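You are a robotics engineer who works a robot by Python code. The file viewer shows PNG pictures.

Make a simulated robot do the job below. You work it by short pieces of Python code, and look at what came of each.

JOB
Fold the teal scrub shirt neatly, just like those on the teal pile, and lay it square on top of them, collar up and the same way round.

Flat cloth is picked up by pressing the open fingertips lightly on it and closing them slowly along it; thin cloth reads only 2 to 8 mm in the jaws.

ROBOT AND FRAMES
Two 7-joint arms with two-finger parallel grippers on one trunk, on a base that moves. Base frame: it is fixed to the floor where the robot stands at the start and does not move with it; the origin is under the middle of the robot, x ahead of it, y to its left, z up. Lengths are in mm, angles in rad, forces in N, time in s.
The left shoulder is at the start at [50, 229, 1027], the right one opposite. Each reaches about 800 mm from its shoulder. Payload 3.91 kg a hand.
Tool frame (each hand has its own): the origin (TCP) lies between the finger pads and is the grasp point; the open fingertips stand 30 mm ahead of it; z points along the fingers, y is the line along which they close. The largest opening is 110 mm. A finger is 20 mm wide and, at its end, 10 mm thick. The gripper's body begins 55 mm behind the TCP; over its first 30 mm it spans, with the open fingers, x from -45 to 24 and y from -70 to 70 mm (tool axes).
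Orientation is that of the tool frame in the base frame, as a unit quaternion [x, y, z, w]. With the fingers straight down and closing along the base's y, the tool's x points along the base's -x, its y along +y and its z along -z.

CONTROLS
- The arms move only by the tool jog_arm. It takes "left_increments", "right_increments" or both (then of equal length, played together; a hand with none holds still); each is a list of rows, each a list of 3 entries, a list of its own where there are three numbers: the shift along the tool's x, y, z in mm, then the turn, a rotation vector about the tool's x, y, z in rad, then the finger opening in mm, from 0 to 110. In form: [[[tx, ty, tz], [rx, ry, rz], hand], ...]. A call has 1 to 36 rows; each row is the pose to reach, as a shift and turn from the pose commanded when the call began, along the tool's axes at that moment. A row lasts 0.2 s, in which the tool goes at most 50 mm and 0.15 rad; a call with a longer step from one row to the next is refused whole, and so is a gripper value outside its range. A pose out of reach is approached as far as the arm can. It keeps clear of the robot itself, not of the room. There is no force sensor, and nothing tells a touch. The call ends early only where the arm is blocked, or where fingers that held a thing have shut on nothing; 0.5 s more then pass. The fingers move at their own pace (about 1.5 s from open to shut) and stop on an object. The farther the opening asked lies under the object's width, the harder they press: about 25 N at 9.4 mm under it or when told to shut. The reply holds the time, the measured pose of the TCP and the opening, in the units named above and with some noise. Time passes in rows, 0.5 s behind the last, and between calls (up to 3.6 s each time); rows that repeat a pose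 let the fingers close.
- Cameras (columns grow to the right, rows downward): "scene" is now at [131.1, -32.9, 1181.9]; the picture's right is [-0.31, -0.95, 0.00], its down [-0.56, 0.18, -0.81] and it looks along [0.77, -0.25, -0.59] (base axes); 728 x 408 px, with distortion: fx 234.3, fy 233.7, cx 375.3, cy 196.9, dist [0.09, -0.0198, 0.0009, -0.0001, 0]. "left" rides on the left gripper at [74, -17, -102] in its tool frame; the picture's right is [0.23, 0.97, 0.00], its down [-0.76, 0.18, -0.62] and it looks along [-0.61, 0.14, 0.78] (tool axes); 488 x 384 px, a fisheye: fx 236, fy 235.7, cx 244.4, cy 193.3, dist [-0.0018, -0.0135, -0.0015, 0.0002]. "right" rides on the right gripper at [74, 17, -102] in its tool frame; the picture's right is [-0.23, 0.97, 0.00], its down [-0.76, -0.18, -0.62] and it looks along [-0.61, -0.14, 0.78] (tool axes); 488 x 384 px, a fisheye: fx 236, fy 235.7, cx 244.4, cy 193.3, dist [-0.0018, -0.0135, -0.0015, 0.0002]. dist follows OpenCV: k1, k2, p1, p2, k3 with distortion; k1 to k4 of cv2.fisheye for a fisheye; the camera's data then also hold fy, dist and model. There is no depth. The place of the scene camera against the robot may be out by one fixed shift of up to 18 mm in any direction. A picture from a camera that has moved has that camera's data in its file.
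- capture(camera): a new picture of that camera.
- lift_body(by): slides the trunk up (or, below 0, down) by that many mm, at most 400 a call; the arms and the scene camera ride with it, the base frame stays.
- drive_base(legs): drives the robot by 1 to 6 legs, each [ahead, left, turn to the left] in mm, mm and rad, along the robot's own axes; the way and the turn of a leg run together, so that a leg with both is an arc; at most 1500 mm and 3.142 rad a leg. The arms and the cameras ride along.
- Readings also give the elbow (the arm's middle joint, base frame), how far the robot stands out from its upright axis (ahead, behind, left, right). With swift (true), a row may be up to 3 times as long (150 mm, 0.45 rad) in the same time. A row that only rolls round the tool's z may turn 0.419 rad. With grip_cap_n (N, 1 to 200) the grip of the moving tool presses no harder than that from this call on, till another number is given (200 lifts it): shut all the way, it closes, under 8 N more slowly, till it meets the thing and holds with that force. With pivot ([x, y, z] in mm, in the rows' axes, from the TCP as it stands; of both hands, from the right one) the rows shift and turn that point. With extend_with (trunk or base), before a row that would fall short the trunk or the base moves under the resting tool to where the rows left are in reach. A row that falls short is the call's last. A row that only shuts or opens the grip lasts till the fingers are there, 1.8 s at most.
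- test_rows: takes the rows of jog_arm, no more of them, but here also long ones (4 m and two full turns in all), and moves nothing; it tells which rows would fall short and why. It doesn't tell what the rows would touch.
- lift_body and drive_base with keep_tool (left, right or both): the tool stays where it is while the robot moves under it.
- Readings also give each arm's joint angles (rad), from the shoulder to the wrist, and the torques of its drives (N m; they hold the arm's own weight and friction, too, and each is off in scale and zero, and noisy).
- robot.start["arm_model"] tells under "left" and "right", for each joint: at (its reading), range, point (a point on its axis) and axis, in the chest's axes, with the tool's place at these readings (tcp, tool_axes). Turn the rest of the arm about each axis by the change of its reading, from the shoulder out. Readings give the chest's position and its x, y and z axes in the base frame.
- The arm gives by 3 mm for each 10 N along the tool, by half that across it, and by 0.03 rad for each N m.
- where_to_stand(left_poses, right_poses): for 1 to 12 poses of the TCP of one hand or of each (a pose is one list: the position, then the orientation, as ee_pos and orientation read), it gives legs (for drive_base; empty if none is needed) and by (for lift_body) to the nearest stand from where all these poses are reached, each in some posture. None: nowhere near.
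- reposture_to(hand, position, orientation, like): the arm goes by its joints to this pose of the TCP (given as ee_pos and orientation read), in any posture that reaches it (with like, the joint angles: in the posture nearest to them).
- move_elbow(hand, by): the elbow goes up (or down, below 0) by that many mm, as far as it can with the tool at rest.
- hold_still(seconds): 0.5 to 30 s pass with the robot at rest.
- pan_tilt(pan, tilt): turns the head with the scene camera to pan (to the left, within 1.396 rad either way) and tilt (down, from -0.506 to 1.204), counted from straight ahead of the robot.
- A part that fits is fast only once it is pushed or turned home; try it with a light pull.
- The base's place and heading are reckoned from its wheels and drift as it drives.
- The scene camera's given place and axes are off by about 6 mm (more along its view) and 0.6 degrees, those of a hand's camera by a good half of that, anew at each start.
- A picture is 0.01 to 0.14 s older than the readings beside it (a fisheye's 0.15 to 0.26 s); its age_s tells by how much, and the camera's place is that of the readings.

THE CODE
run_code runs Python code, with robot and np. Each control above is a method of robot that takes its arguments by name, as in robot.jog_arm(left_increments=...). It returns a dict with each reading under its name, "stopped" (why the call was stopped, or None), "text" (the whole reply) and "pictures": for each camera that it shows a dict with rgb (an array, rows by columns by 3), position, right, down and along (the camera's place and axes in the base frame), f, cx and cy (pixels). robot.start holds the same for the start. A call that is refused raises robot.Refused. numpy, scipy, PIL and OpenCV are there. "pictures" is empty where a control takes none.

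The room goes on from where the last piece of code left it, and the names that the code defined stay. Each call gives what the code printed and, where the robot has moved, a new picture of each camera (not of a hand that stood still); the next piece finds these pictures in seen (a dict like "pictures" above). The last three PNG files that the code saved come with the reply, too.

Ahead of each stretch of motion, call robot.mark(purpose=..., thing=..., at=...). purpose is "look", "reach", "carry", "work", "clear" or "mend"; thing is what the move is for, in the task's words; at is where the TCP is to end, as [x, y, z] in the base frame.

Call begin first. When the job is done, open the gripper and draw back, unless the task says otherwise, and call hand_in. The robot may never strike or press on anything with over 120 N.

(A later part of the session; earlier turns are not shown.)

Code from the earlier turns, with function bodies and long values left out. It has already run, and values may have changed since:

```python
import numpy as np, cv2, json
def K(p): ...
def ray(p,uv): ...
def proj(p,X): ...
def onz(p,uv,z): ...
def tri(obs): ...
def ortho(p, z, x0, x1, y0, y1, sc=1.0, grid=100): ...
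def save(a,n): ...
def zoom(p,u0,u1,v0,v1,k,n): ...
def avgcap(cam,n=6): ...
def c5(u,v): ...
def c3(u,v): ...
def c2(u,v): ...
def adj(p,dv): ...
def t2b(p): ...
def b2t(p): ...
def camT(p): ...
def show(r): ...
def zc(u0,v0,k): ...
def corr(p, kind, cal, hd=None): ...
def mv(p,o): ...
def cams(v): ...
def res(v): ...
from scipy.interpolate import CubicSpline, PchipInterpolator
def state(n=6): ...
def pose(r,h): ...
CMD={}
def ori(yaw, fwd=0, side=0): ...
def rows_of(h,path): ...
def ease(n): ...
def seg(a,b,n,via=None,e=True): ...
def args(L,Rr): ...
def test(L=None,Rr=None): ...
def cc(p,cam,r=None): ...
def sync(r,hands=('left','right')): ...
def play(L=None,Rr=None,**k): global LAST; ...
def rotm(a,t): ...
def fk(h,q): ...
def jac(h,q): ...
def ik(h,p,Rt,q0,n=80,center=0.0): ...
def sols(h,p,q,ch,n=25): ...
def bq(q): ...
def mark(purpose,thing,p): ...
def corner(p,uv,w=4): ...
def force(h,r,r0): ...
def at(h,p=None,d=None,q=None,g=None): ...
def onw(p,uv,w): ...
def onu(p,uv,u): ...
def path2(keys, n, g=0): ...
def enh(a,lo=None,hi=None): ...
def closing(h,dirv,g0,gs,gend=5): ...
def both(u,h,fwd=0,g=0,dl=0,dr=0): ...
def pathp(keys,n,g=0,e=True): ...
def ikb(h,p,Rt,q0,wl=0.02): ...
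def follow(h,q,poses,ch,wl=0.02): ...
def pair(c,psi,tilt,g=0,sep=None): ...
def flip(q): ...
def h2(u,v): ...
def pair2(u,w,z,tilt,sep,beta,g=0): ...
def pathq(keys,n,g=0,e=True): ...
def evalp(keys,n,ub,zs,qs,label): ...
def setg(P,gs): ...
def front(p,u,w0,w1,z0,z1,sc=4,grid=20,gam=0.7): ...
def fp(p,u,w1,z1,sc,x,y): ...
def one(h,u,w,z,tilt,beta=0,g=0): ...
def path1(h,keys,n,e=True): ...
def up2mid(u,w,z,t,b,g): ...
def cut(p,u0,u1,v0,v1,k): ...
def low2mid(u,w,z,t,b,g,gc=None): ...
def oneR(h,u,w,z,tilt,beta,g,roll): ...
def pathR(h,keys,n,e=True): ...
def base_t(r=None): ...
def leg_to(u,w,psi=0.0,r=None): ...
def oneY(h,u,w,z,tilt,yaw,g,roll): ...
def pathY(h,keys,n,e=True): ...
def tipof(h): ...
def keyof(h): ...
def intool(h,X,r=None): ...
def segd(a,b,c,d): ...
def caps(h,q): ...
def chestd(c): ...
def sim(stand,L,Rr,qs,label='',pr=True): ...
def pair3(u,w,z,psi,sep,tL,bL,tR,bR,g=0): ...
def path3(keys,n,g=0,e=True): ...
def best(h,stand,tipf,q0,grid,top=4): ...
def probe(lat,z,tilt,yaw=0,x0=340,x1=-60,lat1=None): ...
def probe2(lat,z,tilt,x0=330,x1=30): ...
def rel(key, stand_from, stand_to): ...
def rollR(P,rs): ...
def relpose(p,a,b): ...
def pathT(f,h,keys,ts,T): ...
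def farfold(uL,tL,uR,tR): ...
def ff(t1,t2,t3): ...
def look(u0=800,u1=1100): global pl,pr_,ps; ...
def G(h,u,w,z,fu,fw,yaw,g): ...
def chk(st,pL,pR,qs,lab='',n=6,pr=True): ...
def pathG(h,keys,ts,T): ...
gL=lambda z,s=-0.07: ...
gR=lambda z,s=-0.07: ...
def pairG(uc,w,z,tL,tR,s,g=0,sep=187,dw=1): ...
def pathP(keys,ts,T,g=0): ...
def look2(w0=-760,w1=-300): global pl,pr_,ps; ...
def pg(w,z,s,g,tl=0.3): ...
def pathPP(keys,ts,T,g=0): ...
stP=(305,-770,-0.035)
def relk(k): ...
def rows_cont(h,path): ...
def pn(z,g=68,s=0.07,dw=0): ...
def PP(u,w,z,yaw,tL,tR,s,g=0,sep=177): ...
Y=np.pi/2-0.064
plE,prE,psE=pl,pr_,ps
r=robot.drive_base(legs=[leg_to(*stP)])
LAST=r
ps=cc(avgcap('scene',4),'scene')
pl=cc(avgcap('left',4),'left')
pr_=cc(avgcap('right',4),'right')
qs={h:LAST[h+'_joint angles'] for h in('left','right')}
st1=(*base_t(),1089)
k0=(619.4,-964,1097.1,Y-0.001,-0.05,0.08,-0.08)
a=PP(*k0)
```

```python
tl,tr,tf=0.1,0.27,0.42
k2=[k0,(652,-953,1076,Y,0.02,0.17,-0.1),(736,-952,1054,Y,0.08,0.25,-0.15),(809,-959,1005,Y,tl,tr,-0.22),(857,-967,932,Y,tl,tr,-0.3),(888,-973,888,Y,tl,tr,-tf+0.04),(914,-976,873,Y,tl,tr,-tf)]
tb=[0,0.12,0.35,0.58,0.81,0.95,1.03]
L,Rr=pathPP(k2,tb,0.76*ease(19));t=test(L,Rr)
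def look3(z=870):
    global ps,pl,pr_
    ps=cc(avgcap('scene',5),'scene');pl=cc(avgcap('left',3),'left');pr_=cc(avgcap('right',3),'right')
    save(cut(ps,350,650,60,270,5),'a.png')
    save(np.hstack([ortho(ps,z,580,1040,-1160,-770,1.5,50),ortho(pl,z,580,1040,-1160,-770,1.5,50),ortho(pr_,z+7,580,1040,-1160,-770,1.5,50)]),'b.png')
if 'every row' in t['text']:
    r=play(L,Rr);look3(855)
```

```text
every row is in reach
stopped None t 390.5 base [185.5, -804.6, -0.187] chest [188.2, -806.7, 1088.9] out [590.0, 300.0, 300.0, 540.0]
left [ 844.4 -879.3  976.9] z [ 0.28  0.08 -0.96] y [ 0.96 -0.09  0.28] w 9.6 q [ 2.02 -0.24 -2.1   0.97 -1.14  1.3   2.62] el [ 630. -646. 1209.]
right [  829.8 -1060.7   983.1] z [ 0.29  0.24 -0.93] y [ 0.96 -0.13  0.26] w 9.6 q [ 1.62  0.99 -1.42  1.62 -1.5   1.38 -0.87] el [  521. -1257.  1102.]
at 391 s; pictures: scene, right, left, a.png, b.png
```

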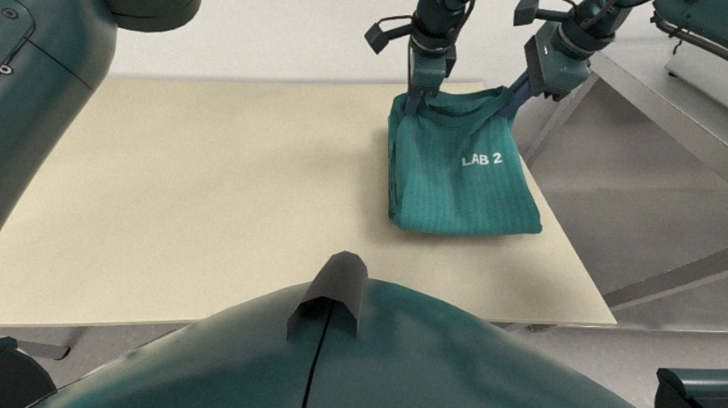

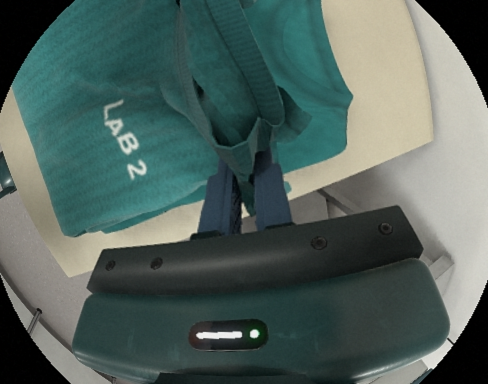

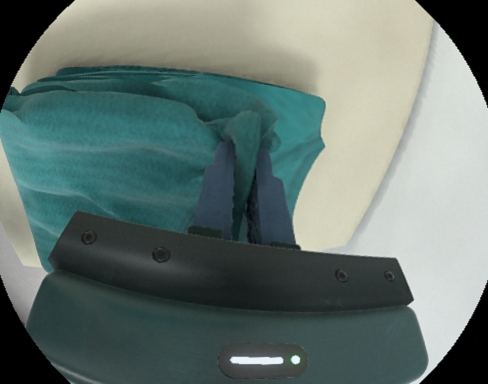

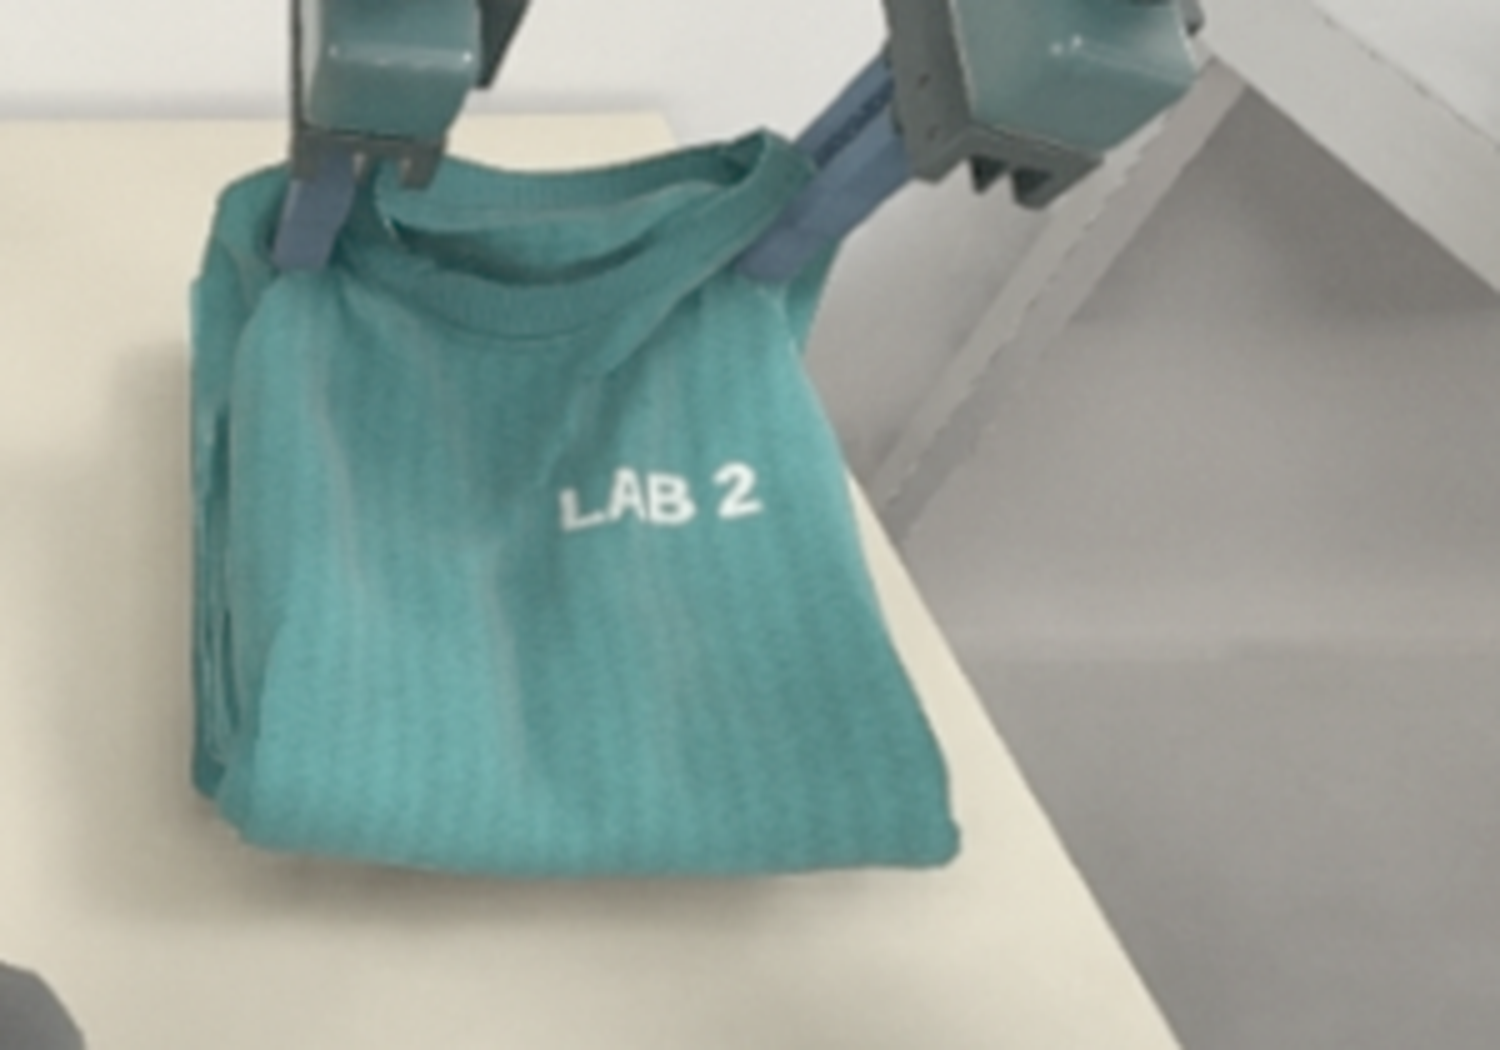

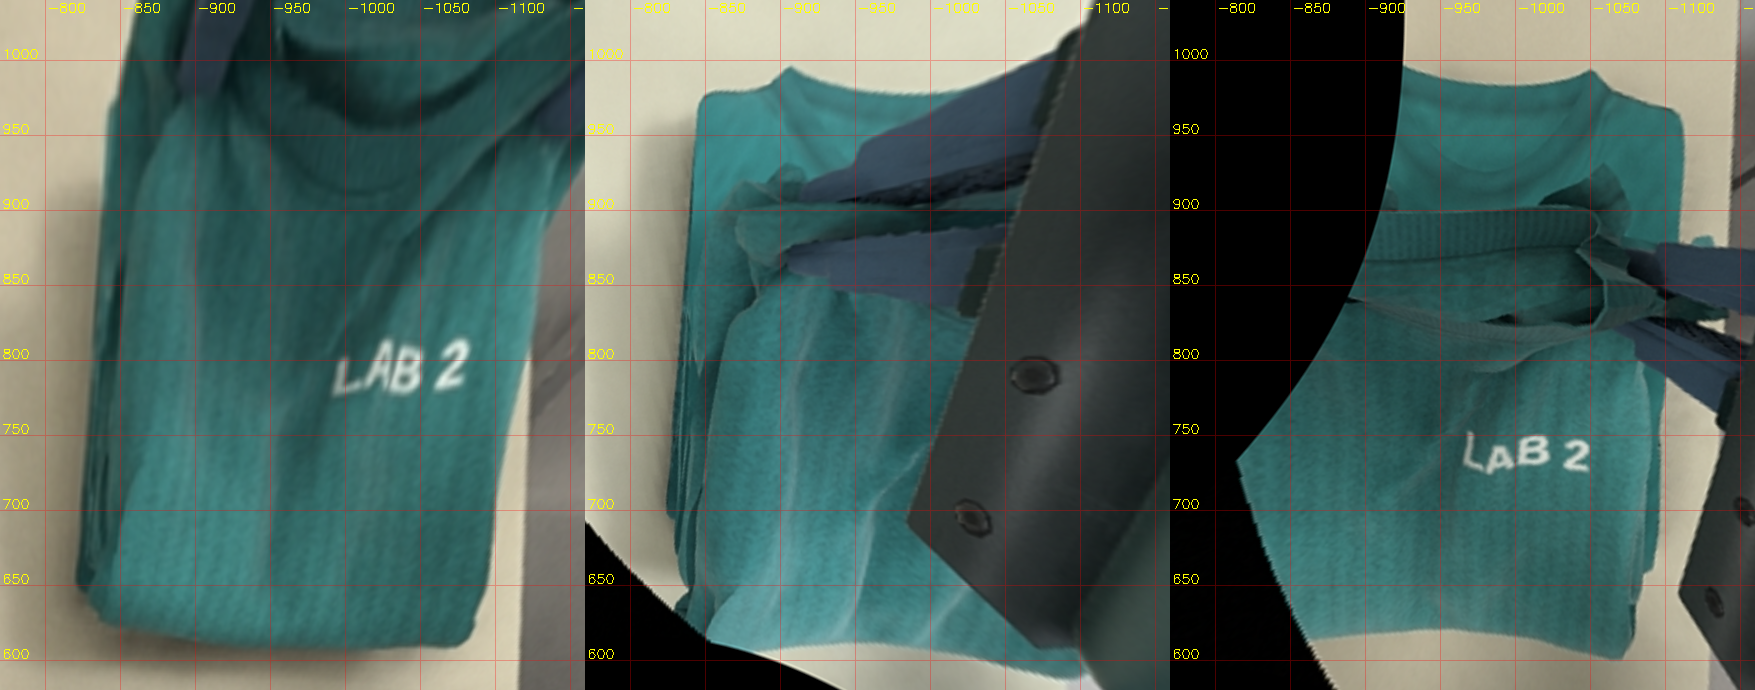

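```python
f=PchipInterpolator(np.array(tb),np.array(k2,float));kc=tuple(f(0.76))
k3=[kc,(875,-971,915,Y,tl,tr,-0.34),(903,-975,886,Y,tl,tr,-0.4)]
L,Rr=pathPP(k3,[0,0.5,1],ease(8));t=test(L,Rr)
if 'every row' in t['text']:
    r=play(L,Rr);look3(865)
```

```text
every row is in reach
stopped None t 392.8 base [185.5, -804.6, -0.187] chest [188.3, -806.5, 1091.2] out [630.0, 300.0, 300.0, 530.0]
left [ 897.3 -889.1  913.8] z [ 0.39  0.07 -0.92] y [ 0.92 -0.1   0.39] w 9.4 q [ 1.78 -0.31 -2.07  0.74 -1.41  1.21  2.58] el [ 643. -666. 1141.]
right [  882.5 -1070.2   919.8] z [ 0.41  0.22 -0.89] y [ 0.91 -0.16  0.38] w 9.4 q [ 1.5   0.93 -1.48  1.5  -1.63  1.12 -0.92] el [  536. -1246.  1079.]
at 393 s; pictures: scene, right, left, a.png, b.png
```

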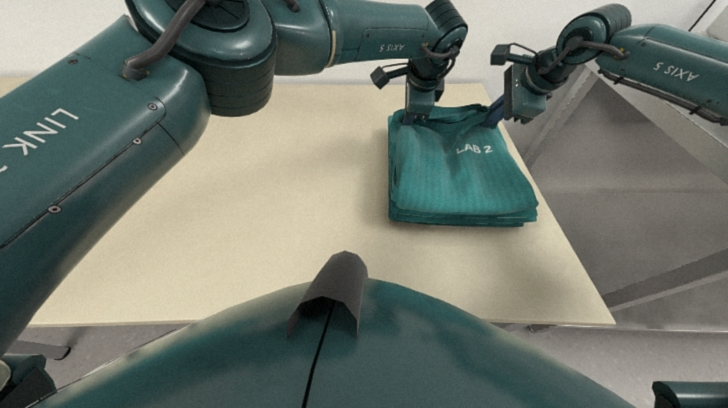

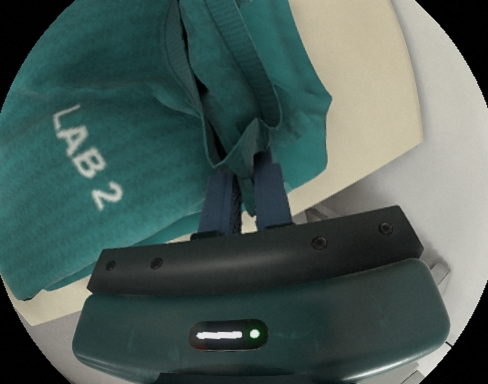

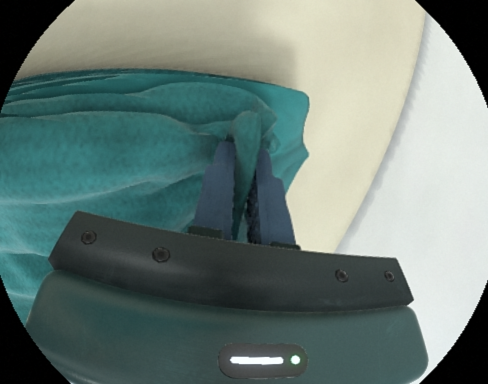

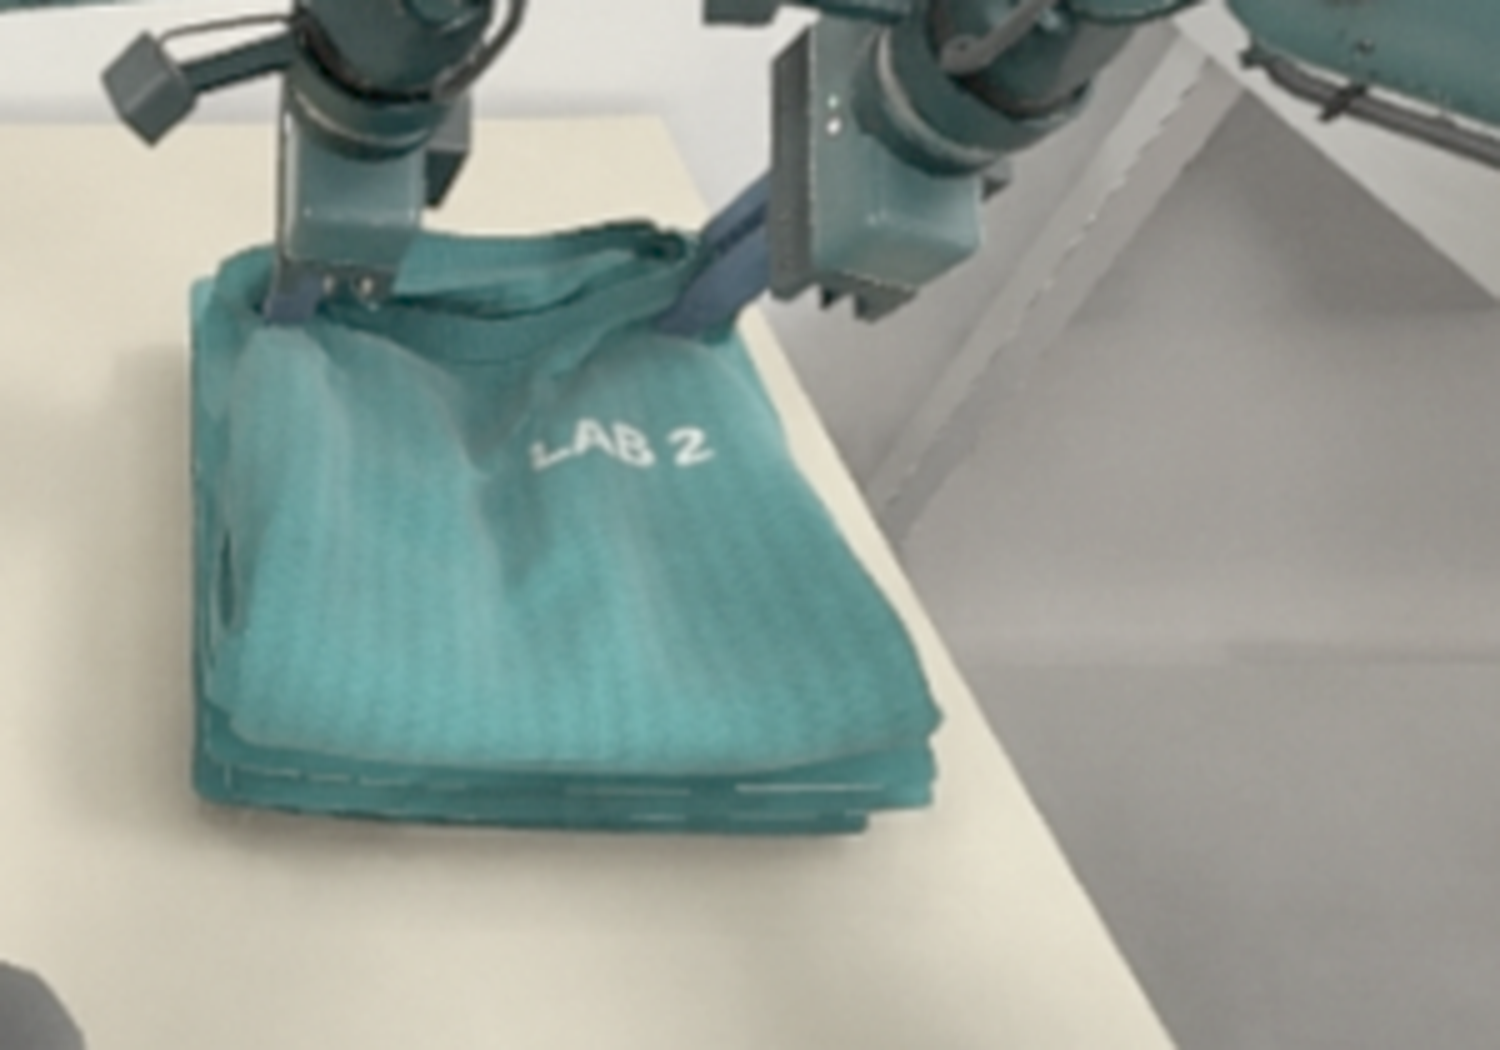

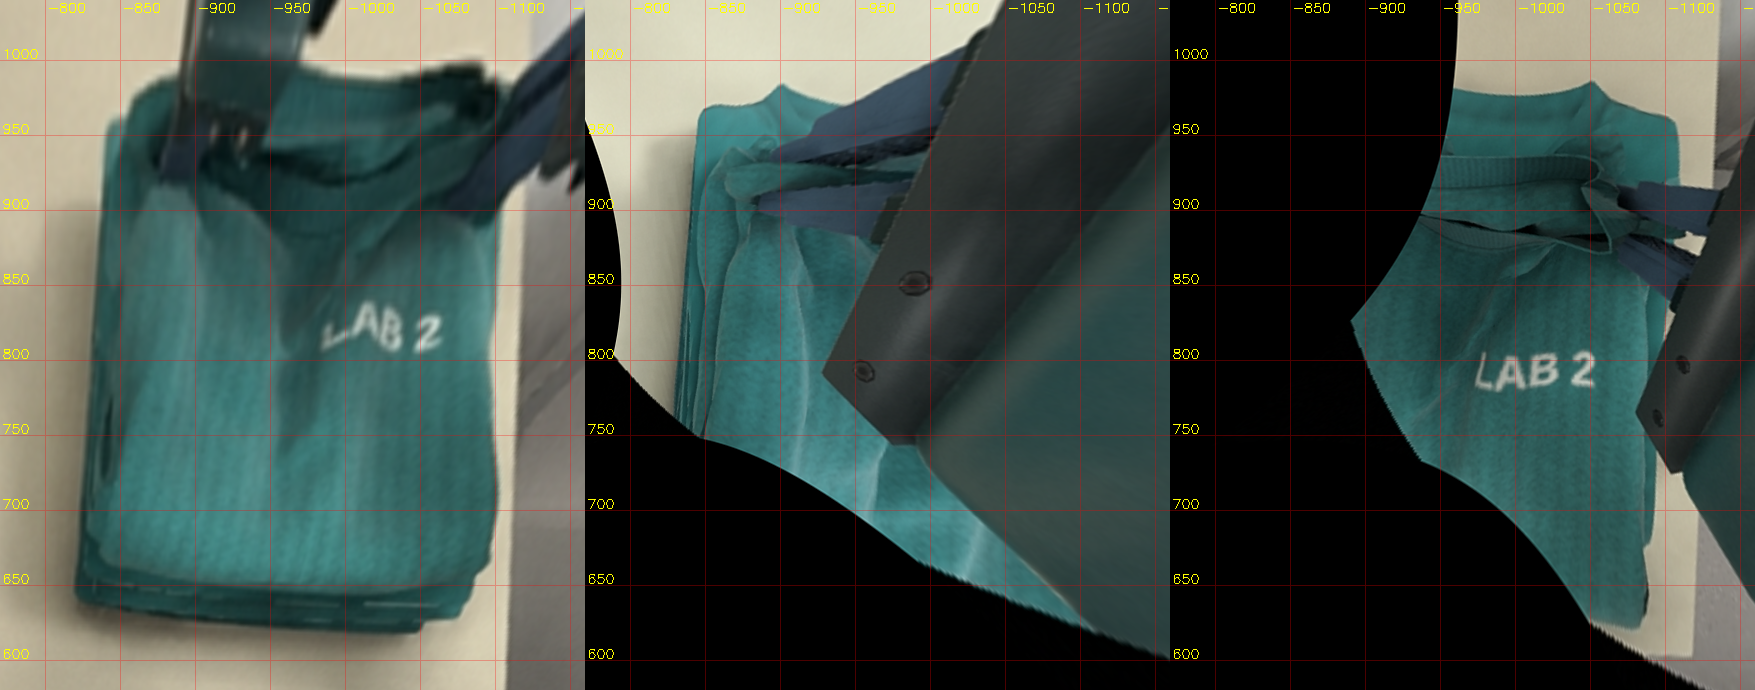

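```python
def pe(u,z,g,t_,tl_=tl,tr_=tr,w=None):
    # u,z: the near finger's inner tip
    uc=u+np.cos(t_)*g/2;zc_=z+np.sin(t_)*g/2
    return PP(uc,-975-(uc-903)*0.055 if w is None else w,zc_,Y,tl_,tr_,-t_,g)
P=[PP(905,-975.1,881,Y,tl,tr,-0.4),PP(907,-975.2,876,Y,tl,tr,-0.4)]
for g,tl_,tr_ in((18,0.09,0.25),(30,0.07,0.22),(44,0.04,0.18),(58,0.01,0.14),(68,-0.02,0.1),(68,-0.03,0.08)): P.append(pe(902.5,874,g,0.4,tl_,tr_))
L=[p[0] for p in P];Rr=[p[1] for p in P];t=test(L,Rr)
if 'every row' in t['text']:
    r=play(L,Rr);look3(870)
    save(np.hstack([cut(pl,100,400,20,250,3),cut(pr_,100,400,0,230,3)]),'c.png')
```

```text
every row is in reach
stopped None t 395.0 base [185.5, -804.6, -0.187] chest [188.3, -806.5, 1091.1] out [680.0, 300.0, 300.0, 490.0]
left [ 928.6 -886.8  914.9] z [ 0.38 -0.05 -0.92] y [ 0.92 -0.05  0.39] w 67.5 q [ 1.71 -0.3  -2.01  0.59 -1.38  1.14  2.45] el [ 647. -663. 1124.]
right [  914.1 -1066.5   922.1] z [ 0.39  0.04 -0.92] y [ 0.92 -0.09  0.38] w 67.6 q [ 1.56  0.77 -1.54  1.35 -1.75  1.23 -0.92] el [  573. -1212.  1090.]
at 395 s; pictures: scene, right, left, a.png, b.png, c.png
```

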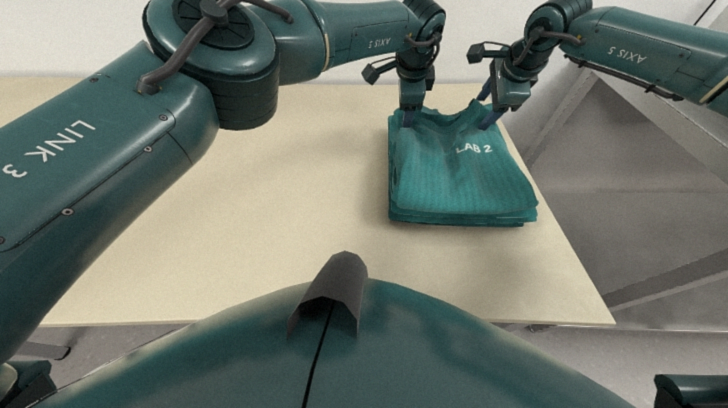

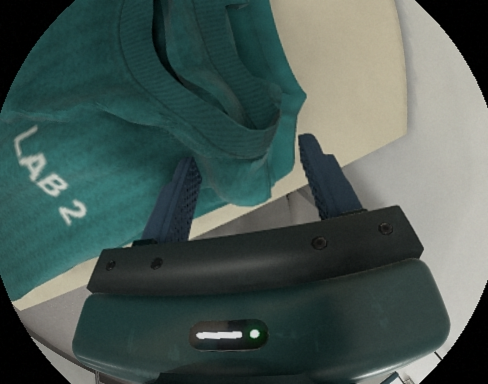

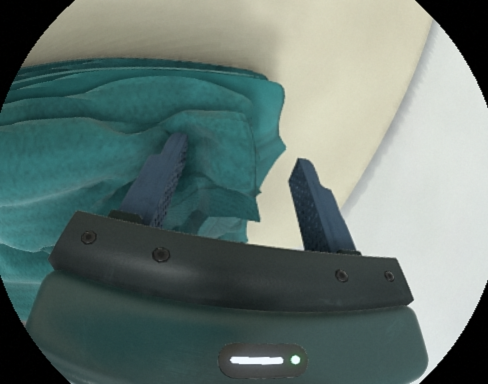

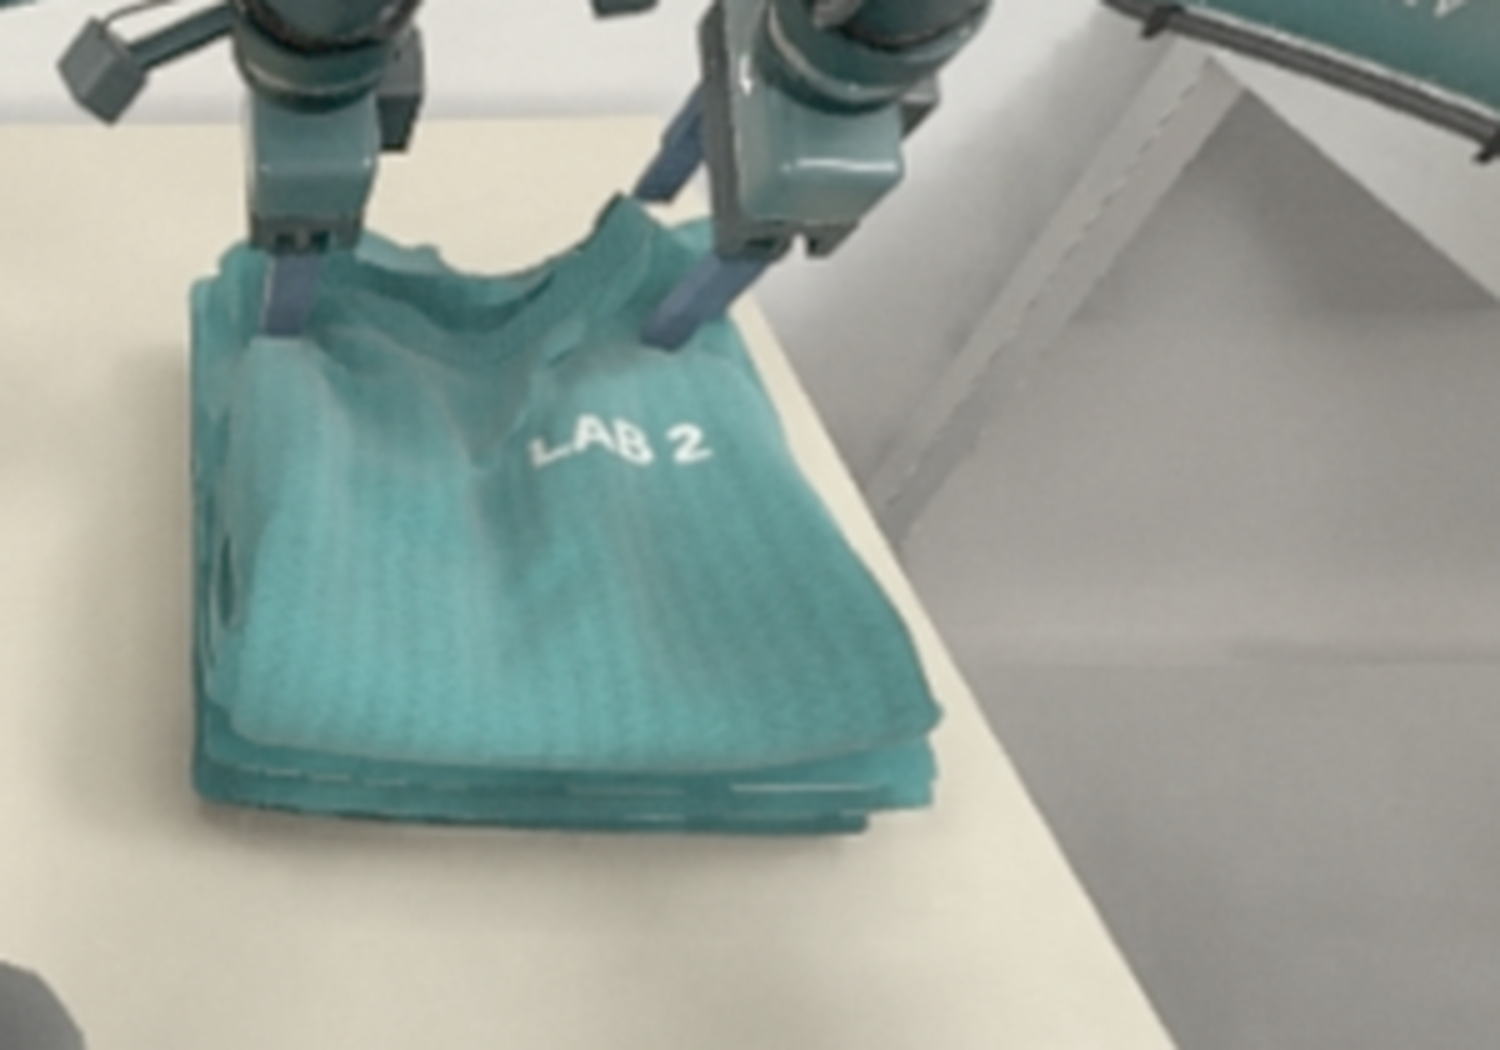

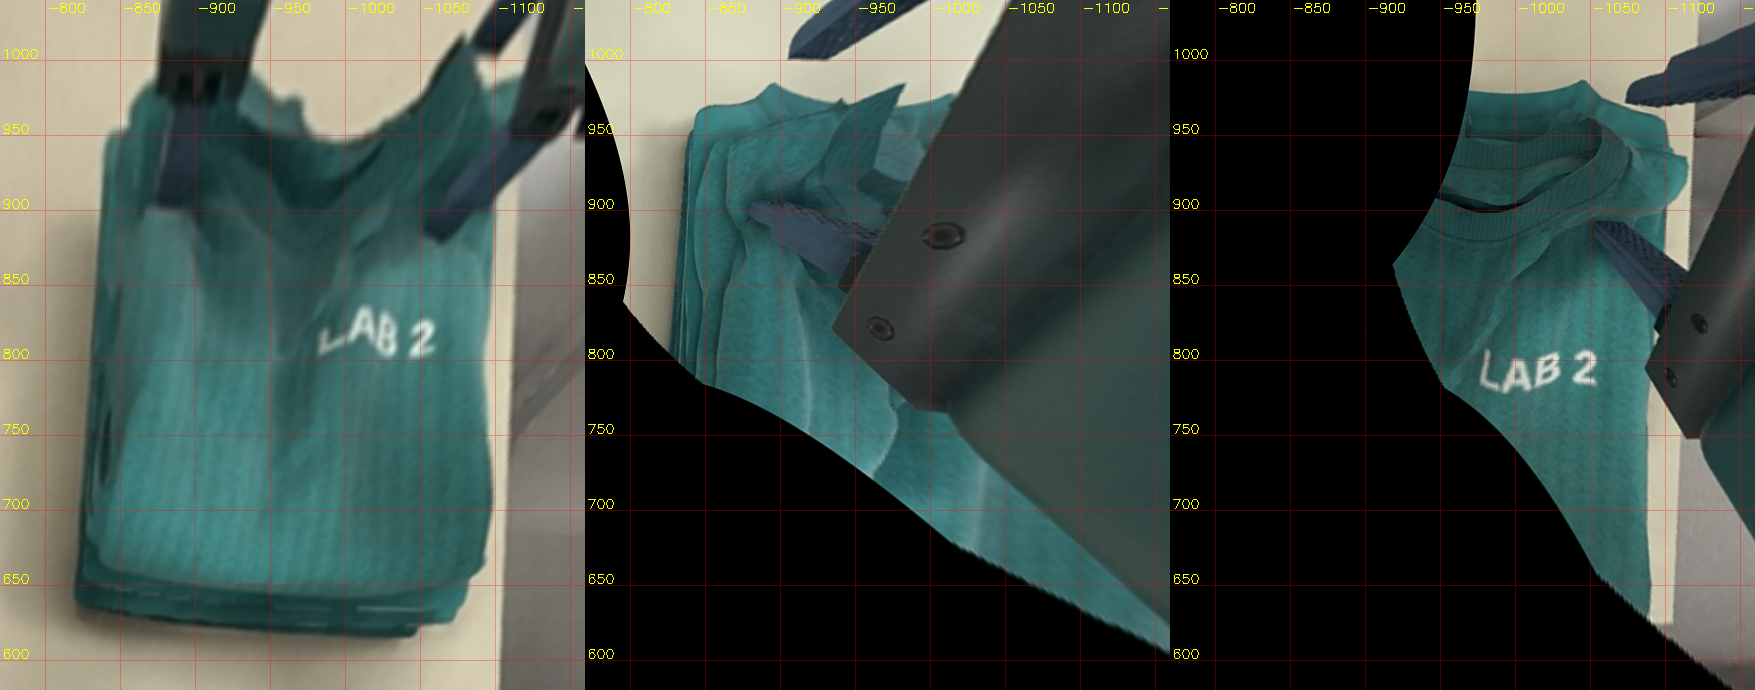

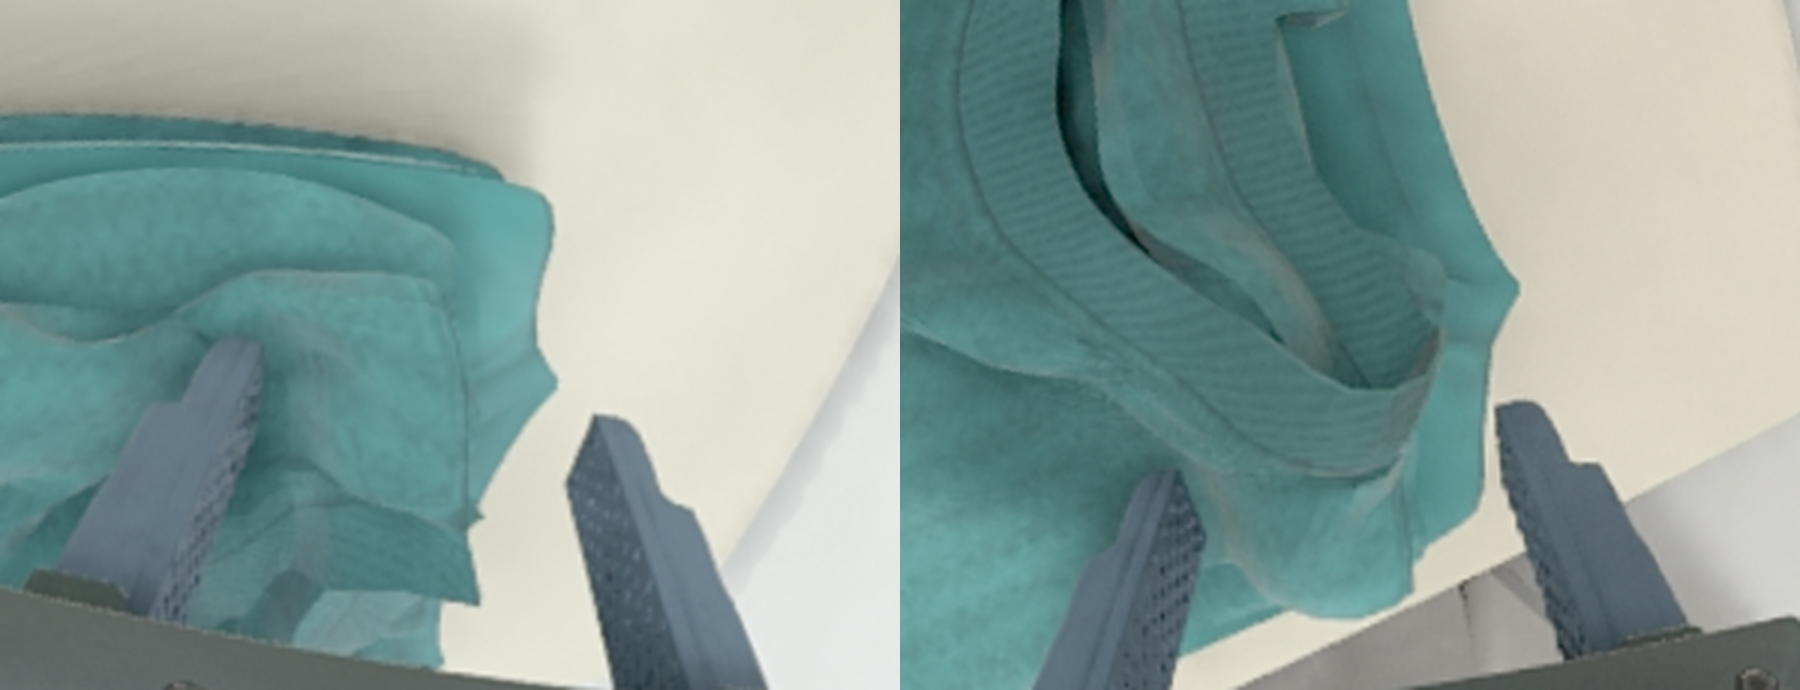

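```python
ks=[(902.5,874,68,0.4,-0.03,0.08),(912,878,64,0.45,-0.07,0.05),(930,879,56,0.53,-0.12,0.02),(948,875,48,0.6,-0.16,0.0),(962,872,42,0.64,-0.18,0.0)]
f=PchipInterpolator([0,0.17,0.46,0.76,1],np.array(ks));P=[pe(*f(t_)) for t_ in np.arange(1,9)/8]
L=[p[0] for p in P];Rr=[p[1] for p in P]
qs={h:LAST[h+'_joint angles'] for h in('left','right')};o=sim(st1,L,Rr,qs);t=test(L,Rr)
if 'every row' in t['text']:
    mark('work','folded teal scrub shirt: stroke the collar end flat',L[-1][0])
    plF,prF=pl,pr_
    r=play(L,Rr);look3(870)
    save(np.hstack([cut(pl,60,360,20,250,3),cut(pr_,60,360,0,230,3)]),'c.png')
```

```text
err 0 mg (np.float64(0.16), 'l', 2, 0) q4min 0.61 arms 48 chest 149 zmin 901 [1.5, -0.2, -1.4, 0.7, -2.2, 1.1, 2.6] [1.6, 0.7, -1.6, 1.3, -2.0, 1.0, -0.8]
every row is in reach
stopped None t 397.0 base [185.5, -804.6, -0.187] chest [187.8, -806.2, 1091.2] out [710.0, 300.0, 300.0, 480.0]
left [ 966.5 -885.5  909.1] z [ 0.59 -0.18 -0.79] y [0.81 0.06 0.59] w 41.5 q [ 1.71 -0.2  -2.09  0.75 -1.55  0.81  2.7 ] el [ 657. -636. 1124.]
right [  952.3 -1065.8   918.1] z [ 0.59 -0.03 -0.8 ] y [ 0.8  -0.05  0.6 ] w 42.3 q [ 1.53  0.74 -1.57  1.36 -2.01  1.04 -0.81] el [  578. -1206.  1082.]
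at 397 s; pictures: scene, right, left, a.png, b.png, c.png
```

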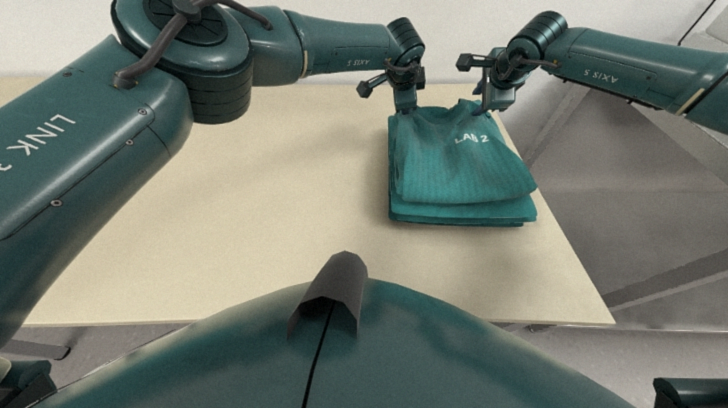

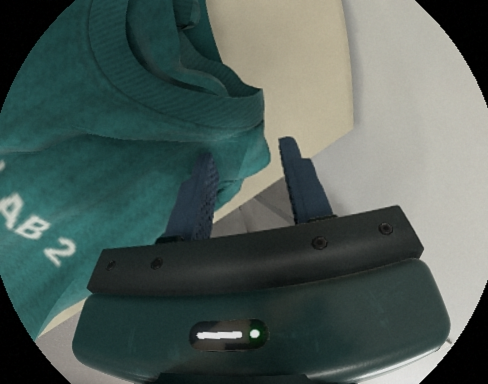

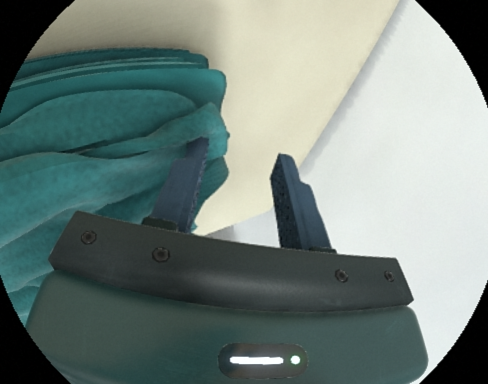

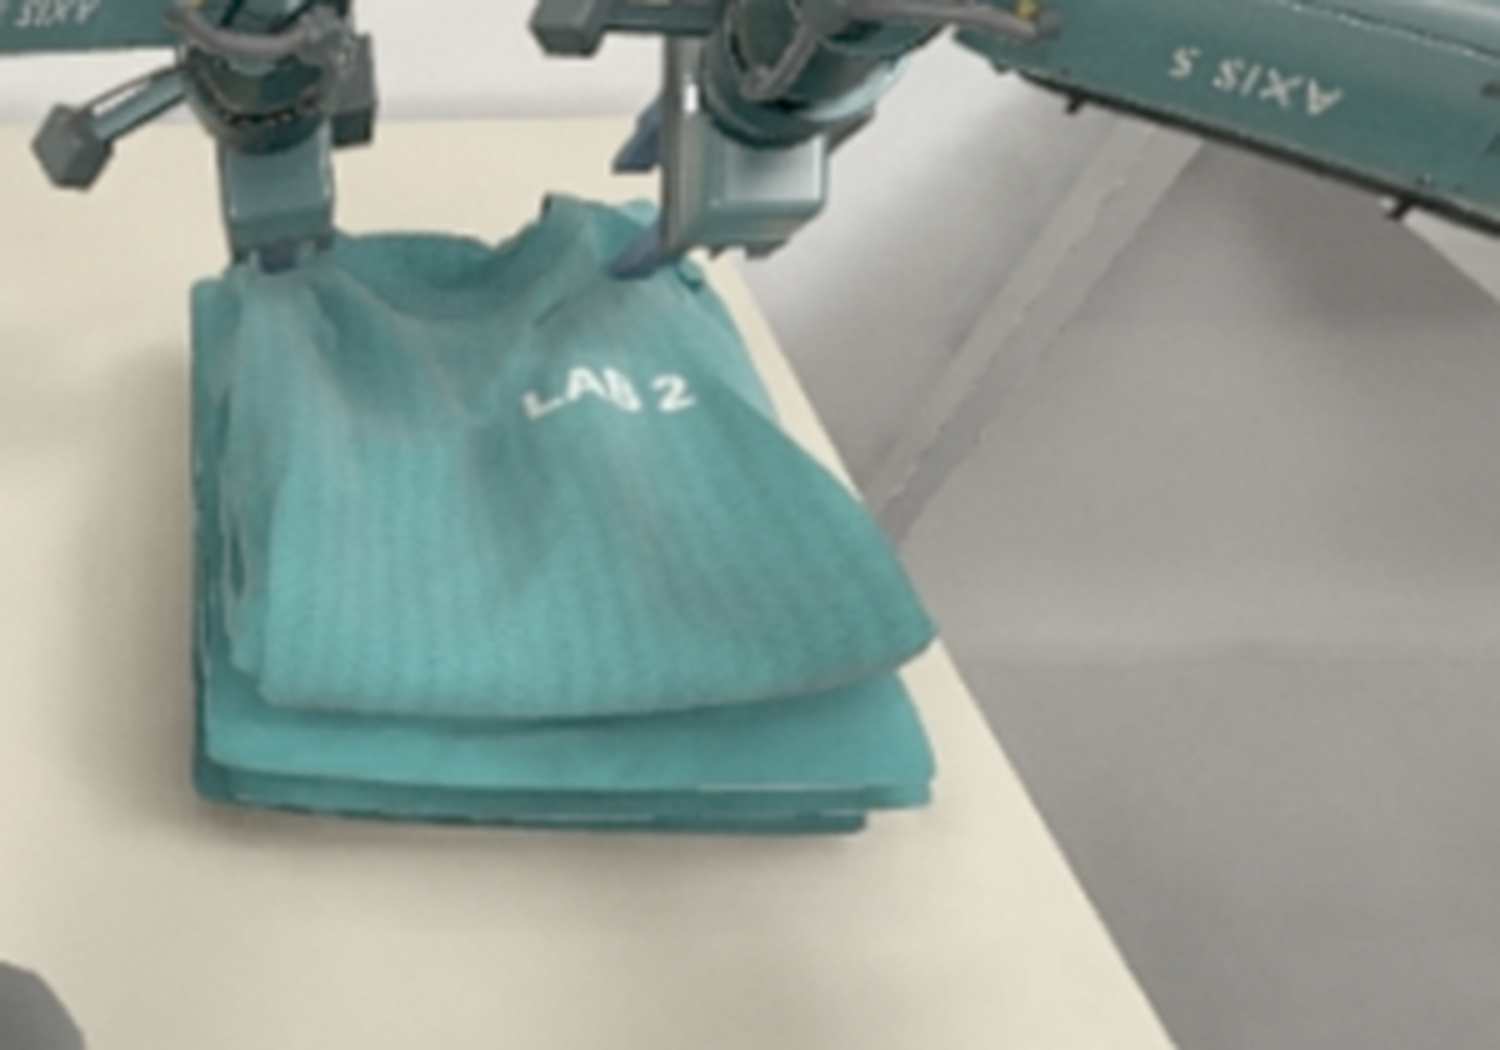

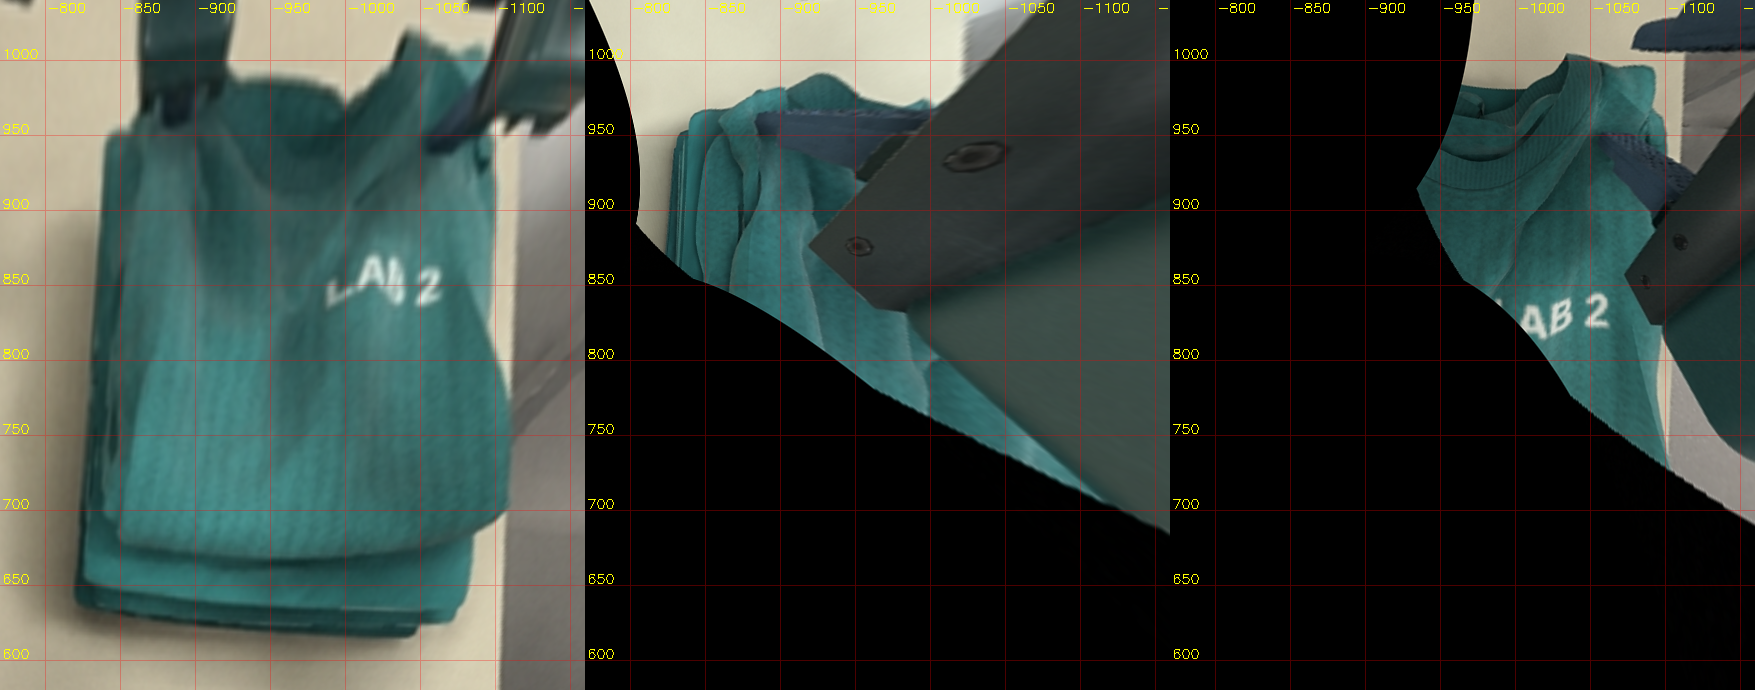

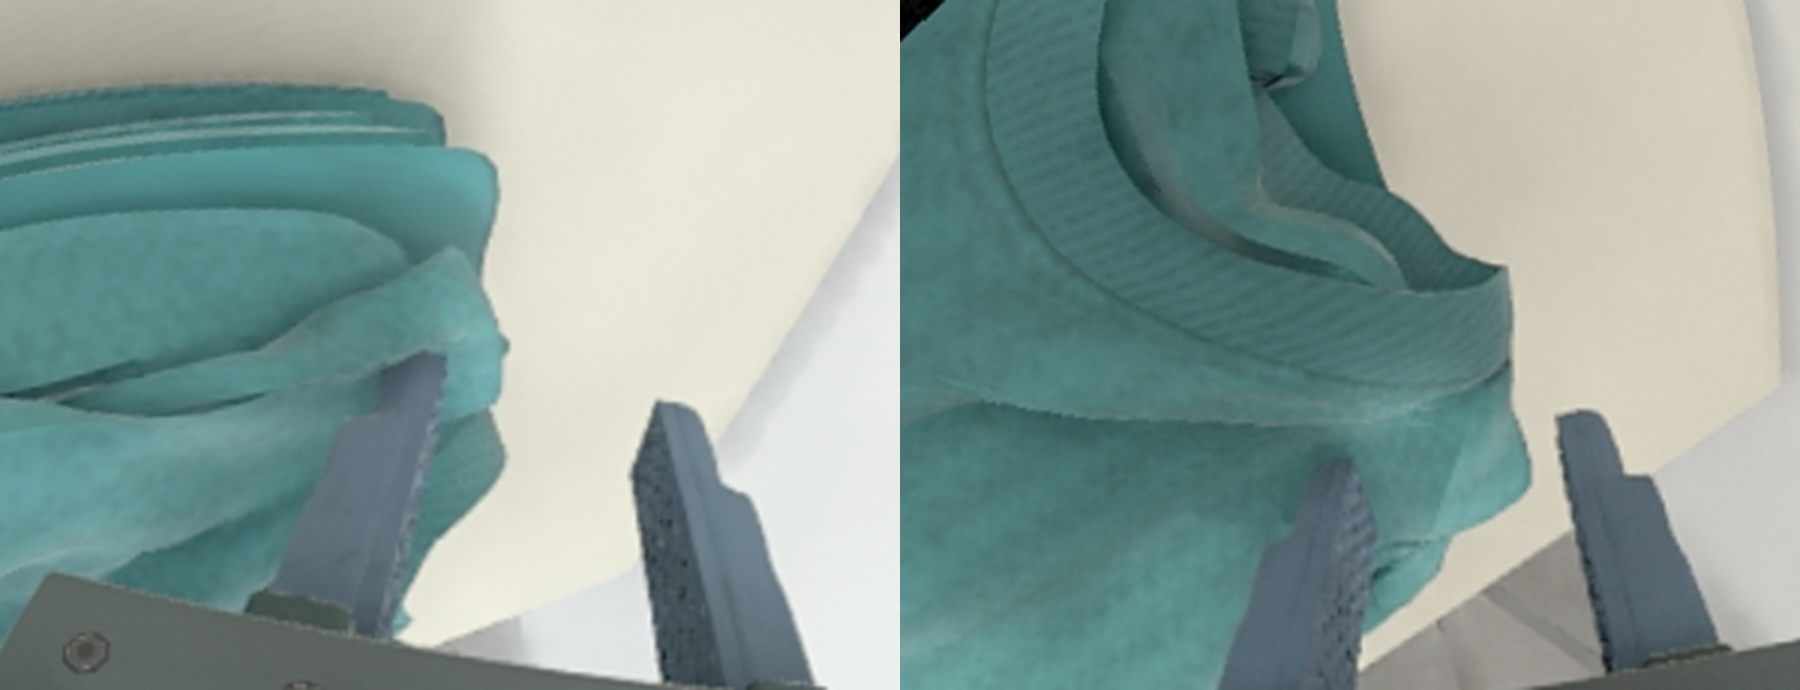

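```python
ks=[(962,872,42,0.64,-0.18,0.0),(952,879,42,0.6,-0.16,0.0),(938,900,42,0.5,-0.12,0.02),(900,935,44,0.33,-0.06,0.06),(850,955,46,0.2,0.0,0.1)]
f=PchipInterpolator([0,0.14,0.36,0.68,1],np.array(ks));P=[pe(*f(t_)) for t_ in np.arange(1,11)/10]
L=[p[0] for p in P];Rr=[p[1] for p in P]
qs={h:LAST[h+'_joint angles'] for h in('left','right')};o=sim(st1,L,Rr,qs);t=test(L,Rr)
if 'every row' in t['text']:
    mark('mend','folded teal scrub shirt: go to its fold to draw it back',L[-1][0])
    r=play(L,Rr);look3(880)
    save(np.hstack([cut(pl,0,400,20,280,2),cut(pr_,0,400,0,260,2)]),'c.png')
```

```text
err 0 mg (np.float64(0.12), 'l', 2, 7) q4min 0.52 arms 47 chest 139 zmin 908 [1.8, -0.3, -1.6, 0.6, -1.6, 1.5, 2.4] [1.8, 0.8, -1.6, 1.4, -1.5, 1.5, -1.0]
every row is in reach
stopped None t 399.5 base [185.5, -804.6, -0.187] chest [188.6, -806.5, 1091.2] out [620.0, 300.0, 300.0, 500.0]
left [ 873.4 -884.4  988.8] z [ 0.2  -0.01 -0.98] y [ 0.98 -0.06  0.2 ] w 44.7 q [ 1.87 -0.26 -1.89  0.68 -1.24  1.43  2.45] el [ 642. -652. 1171.]
right [  858.8 -1064.2   995.9] z [ 0.21  0.08 -0.98] y [ 0.98 -0.08  0.2 ] w 45.3 q [ 1.69  0.81 -1.47  1.41 -1.56  1.55 -0.93] el [  561. -1222.  1120.]
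at 400 s; pictures: scene, right, left, a.png, b.png, c.png
```

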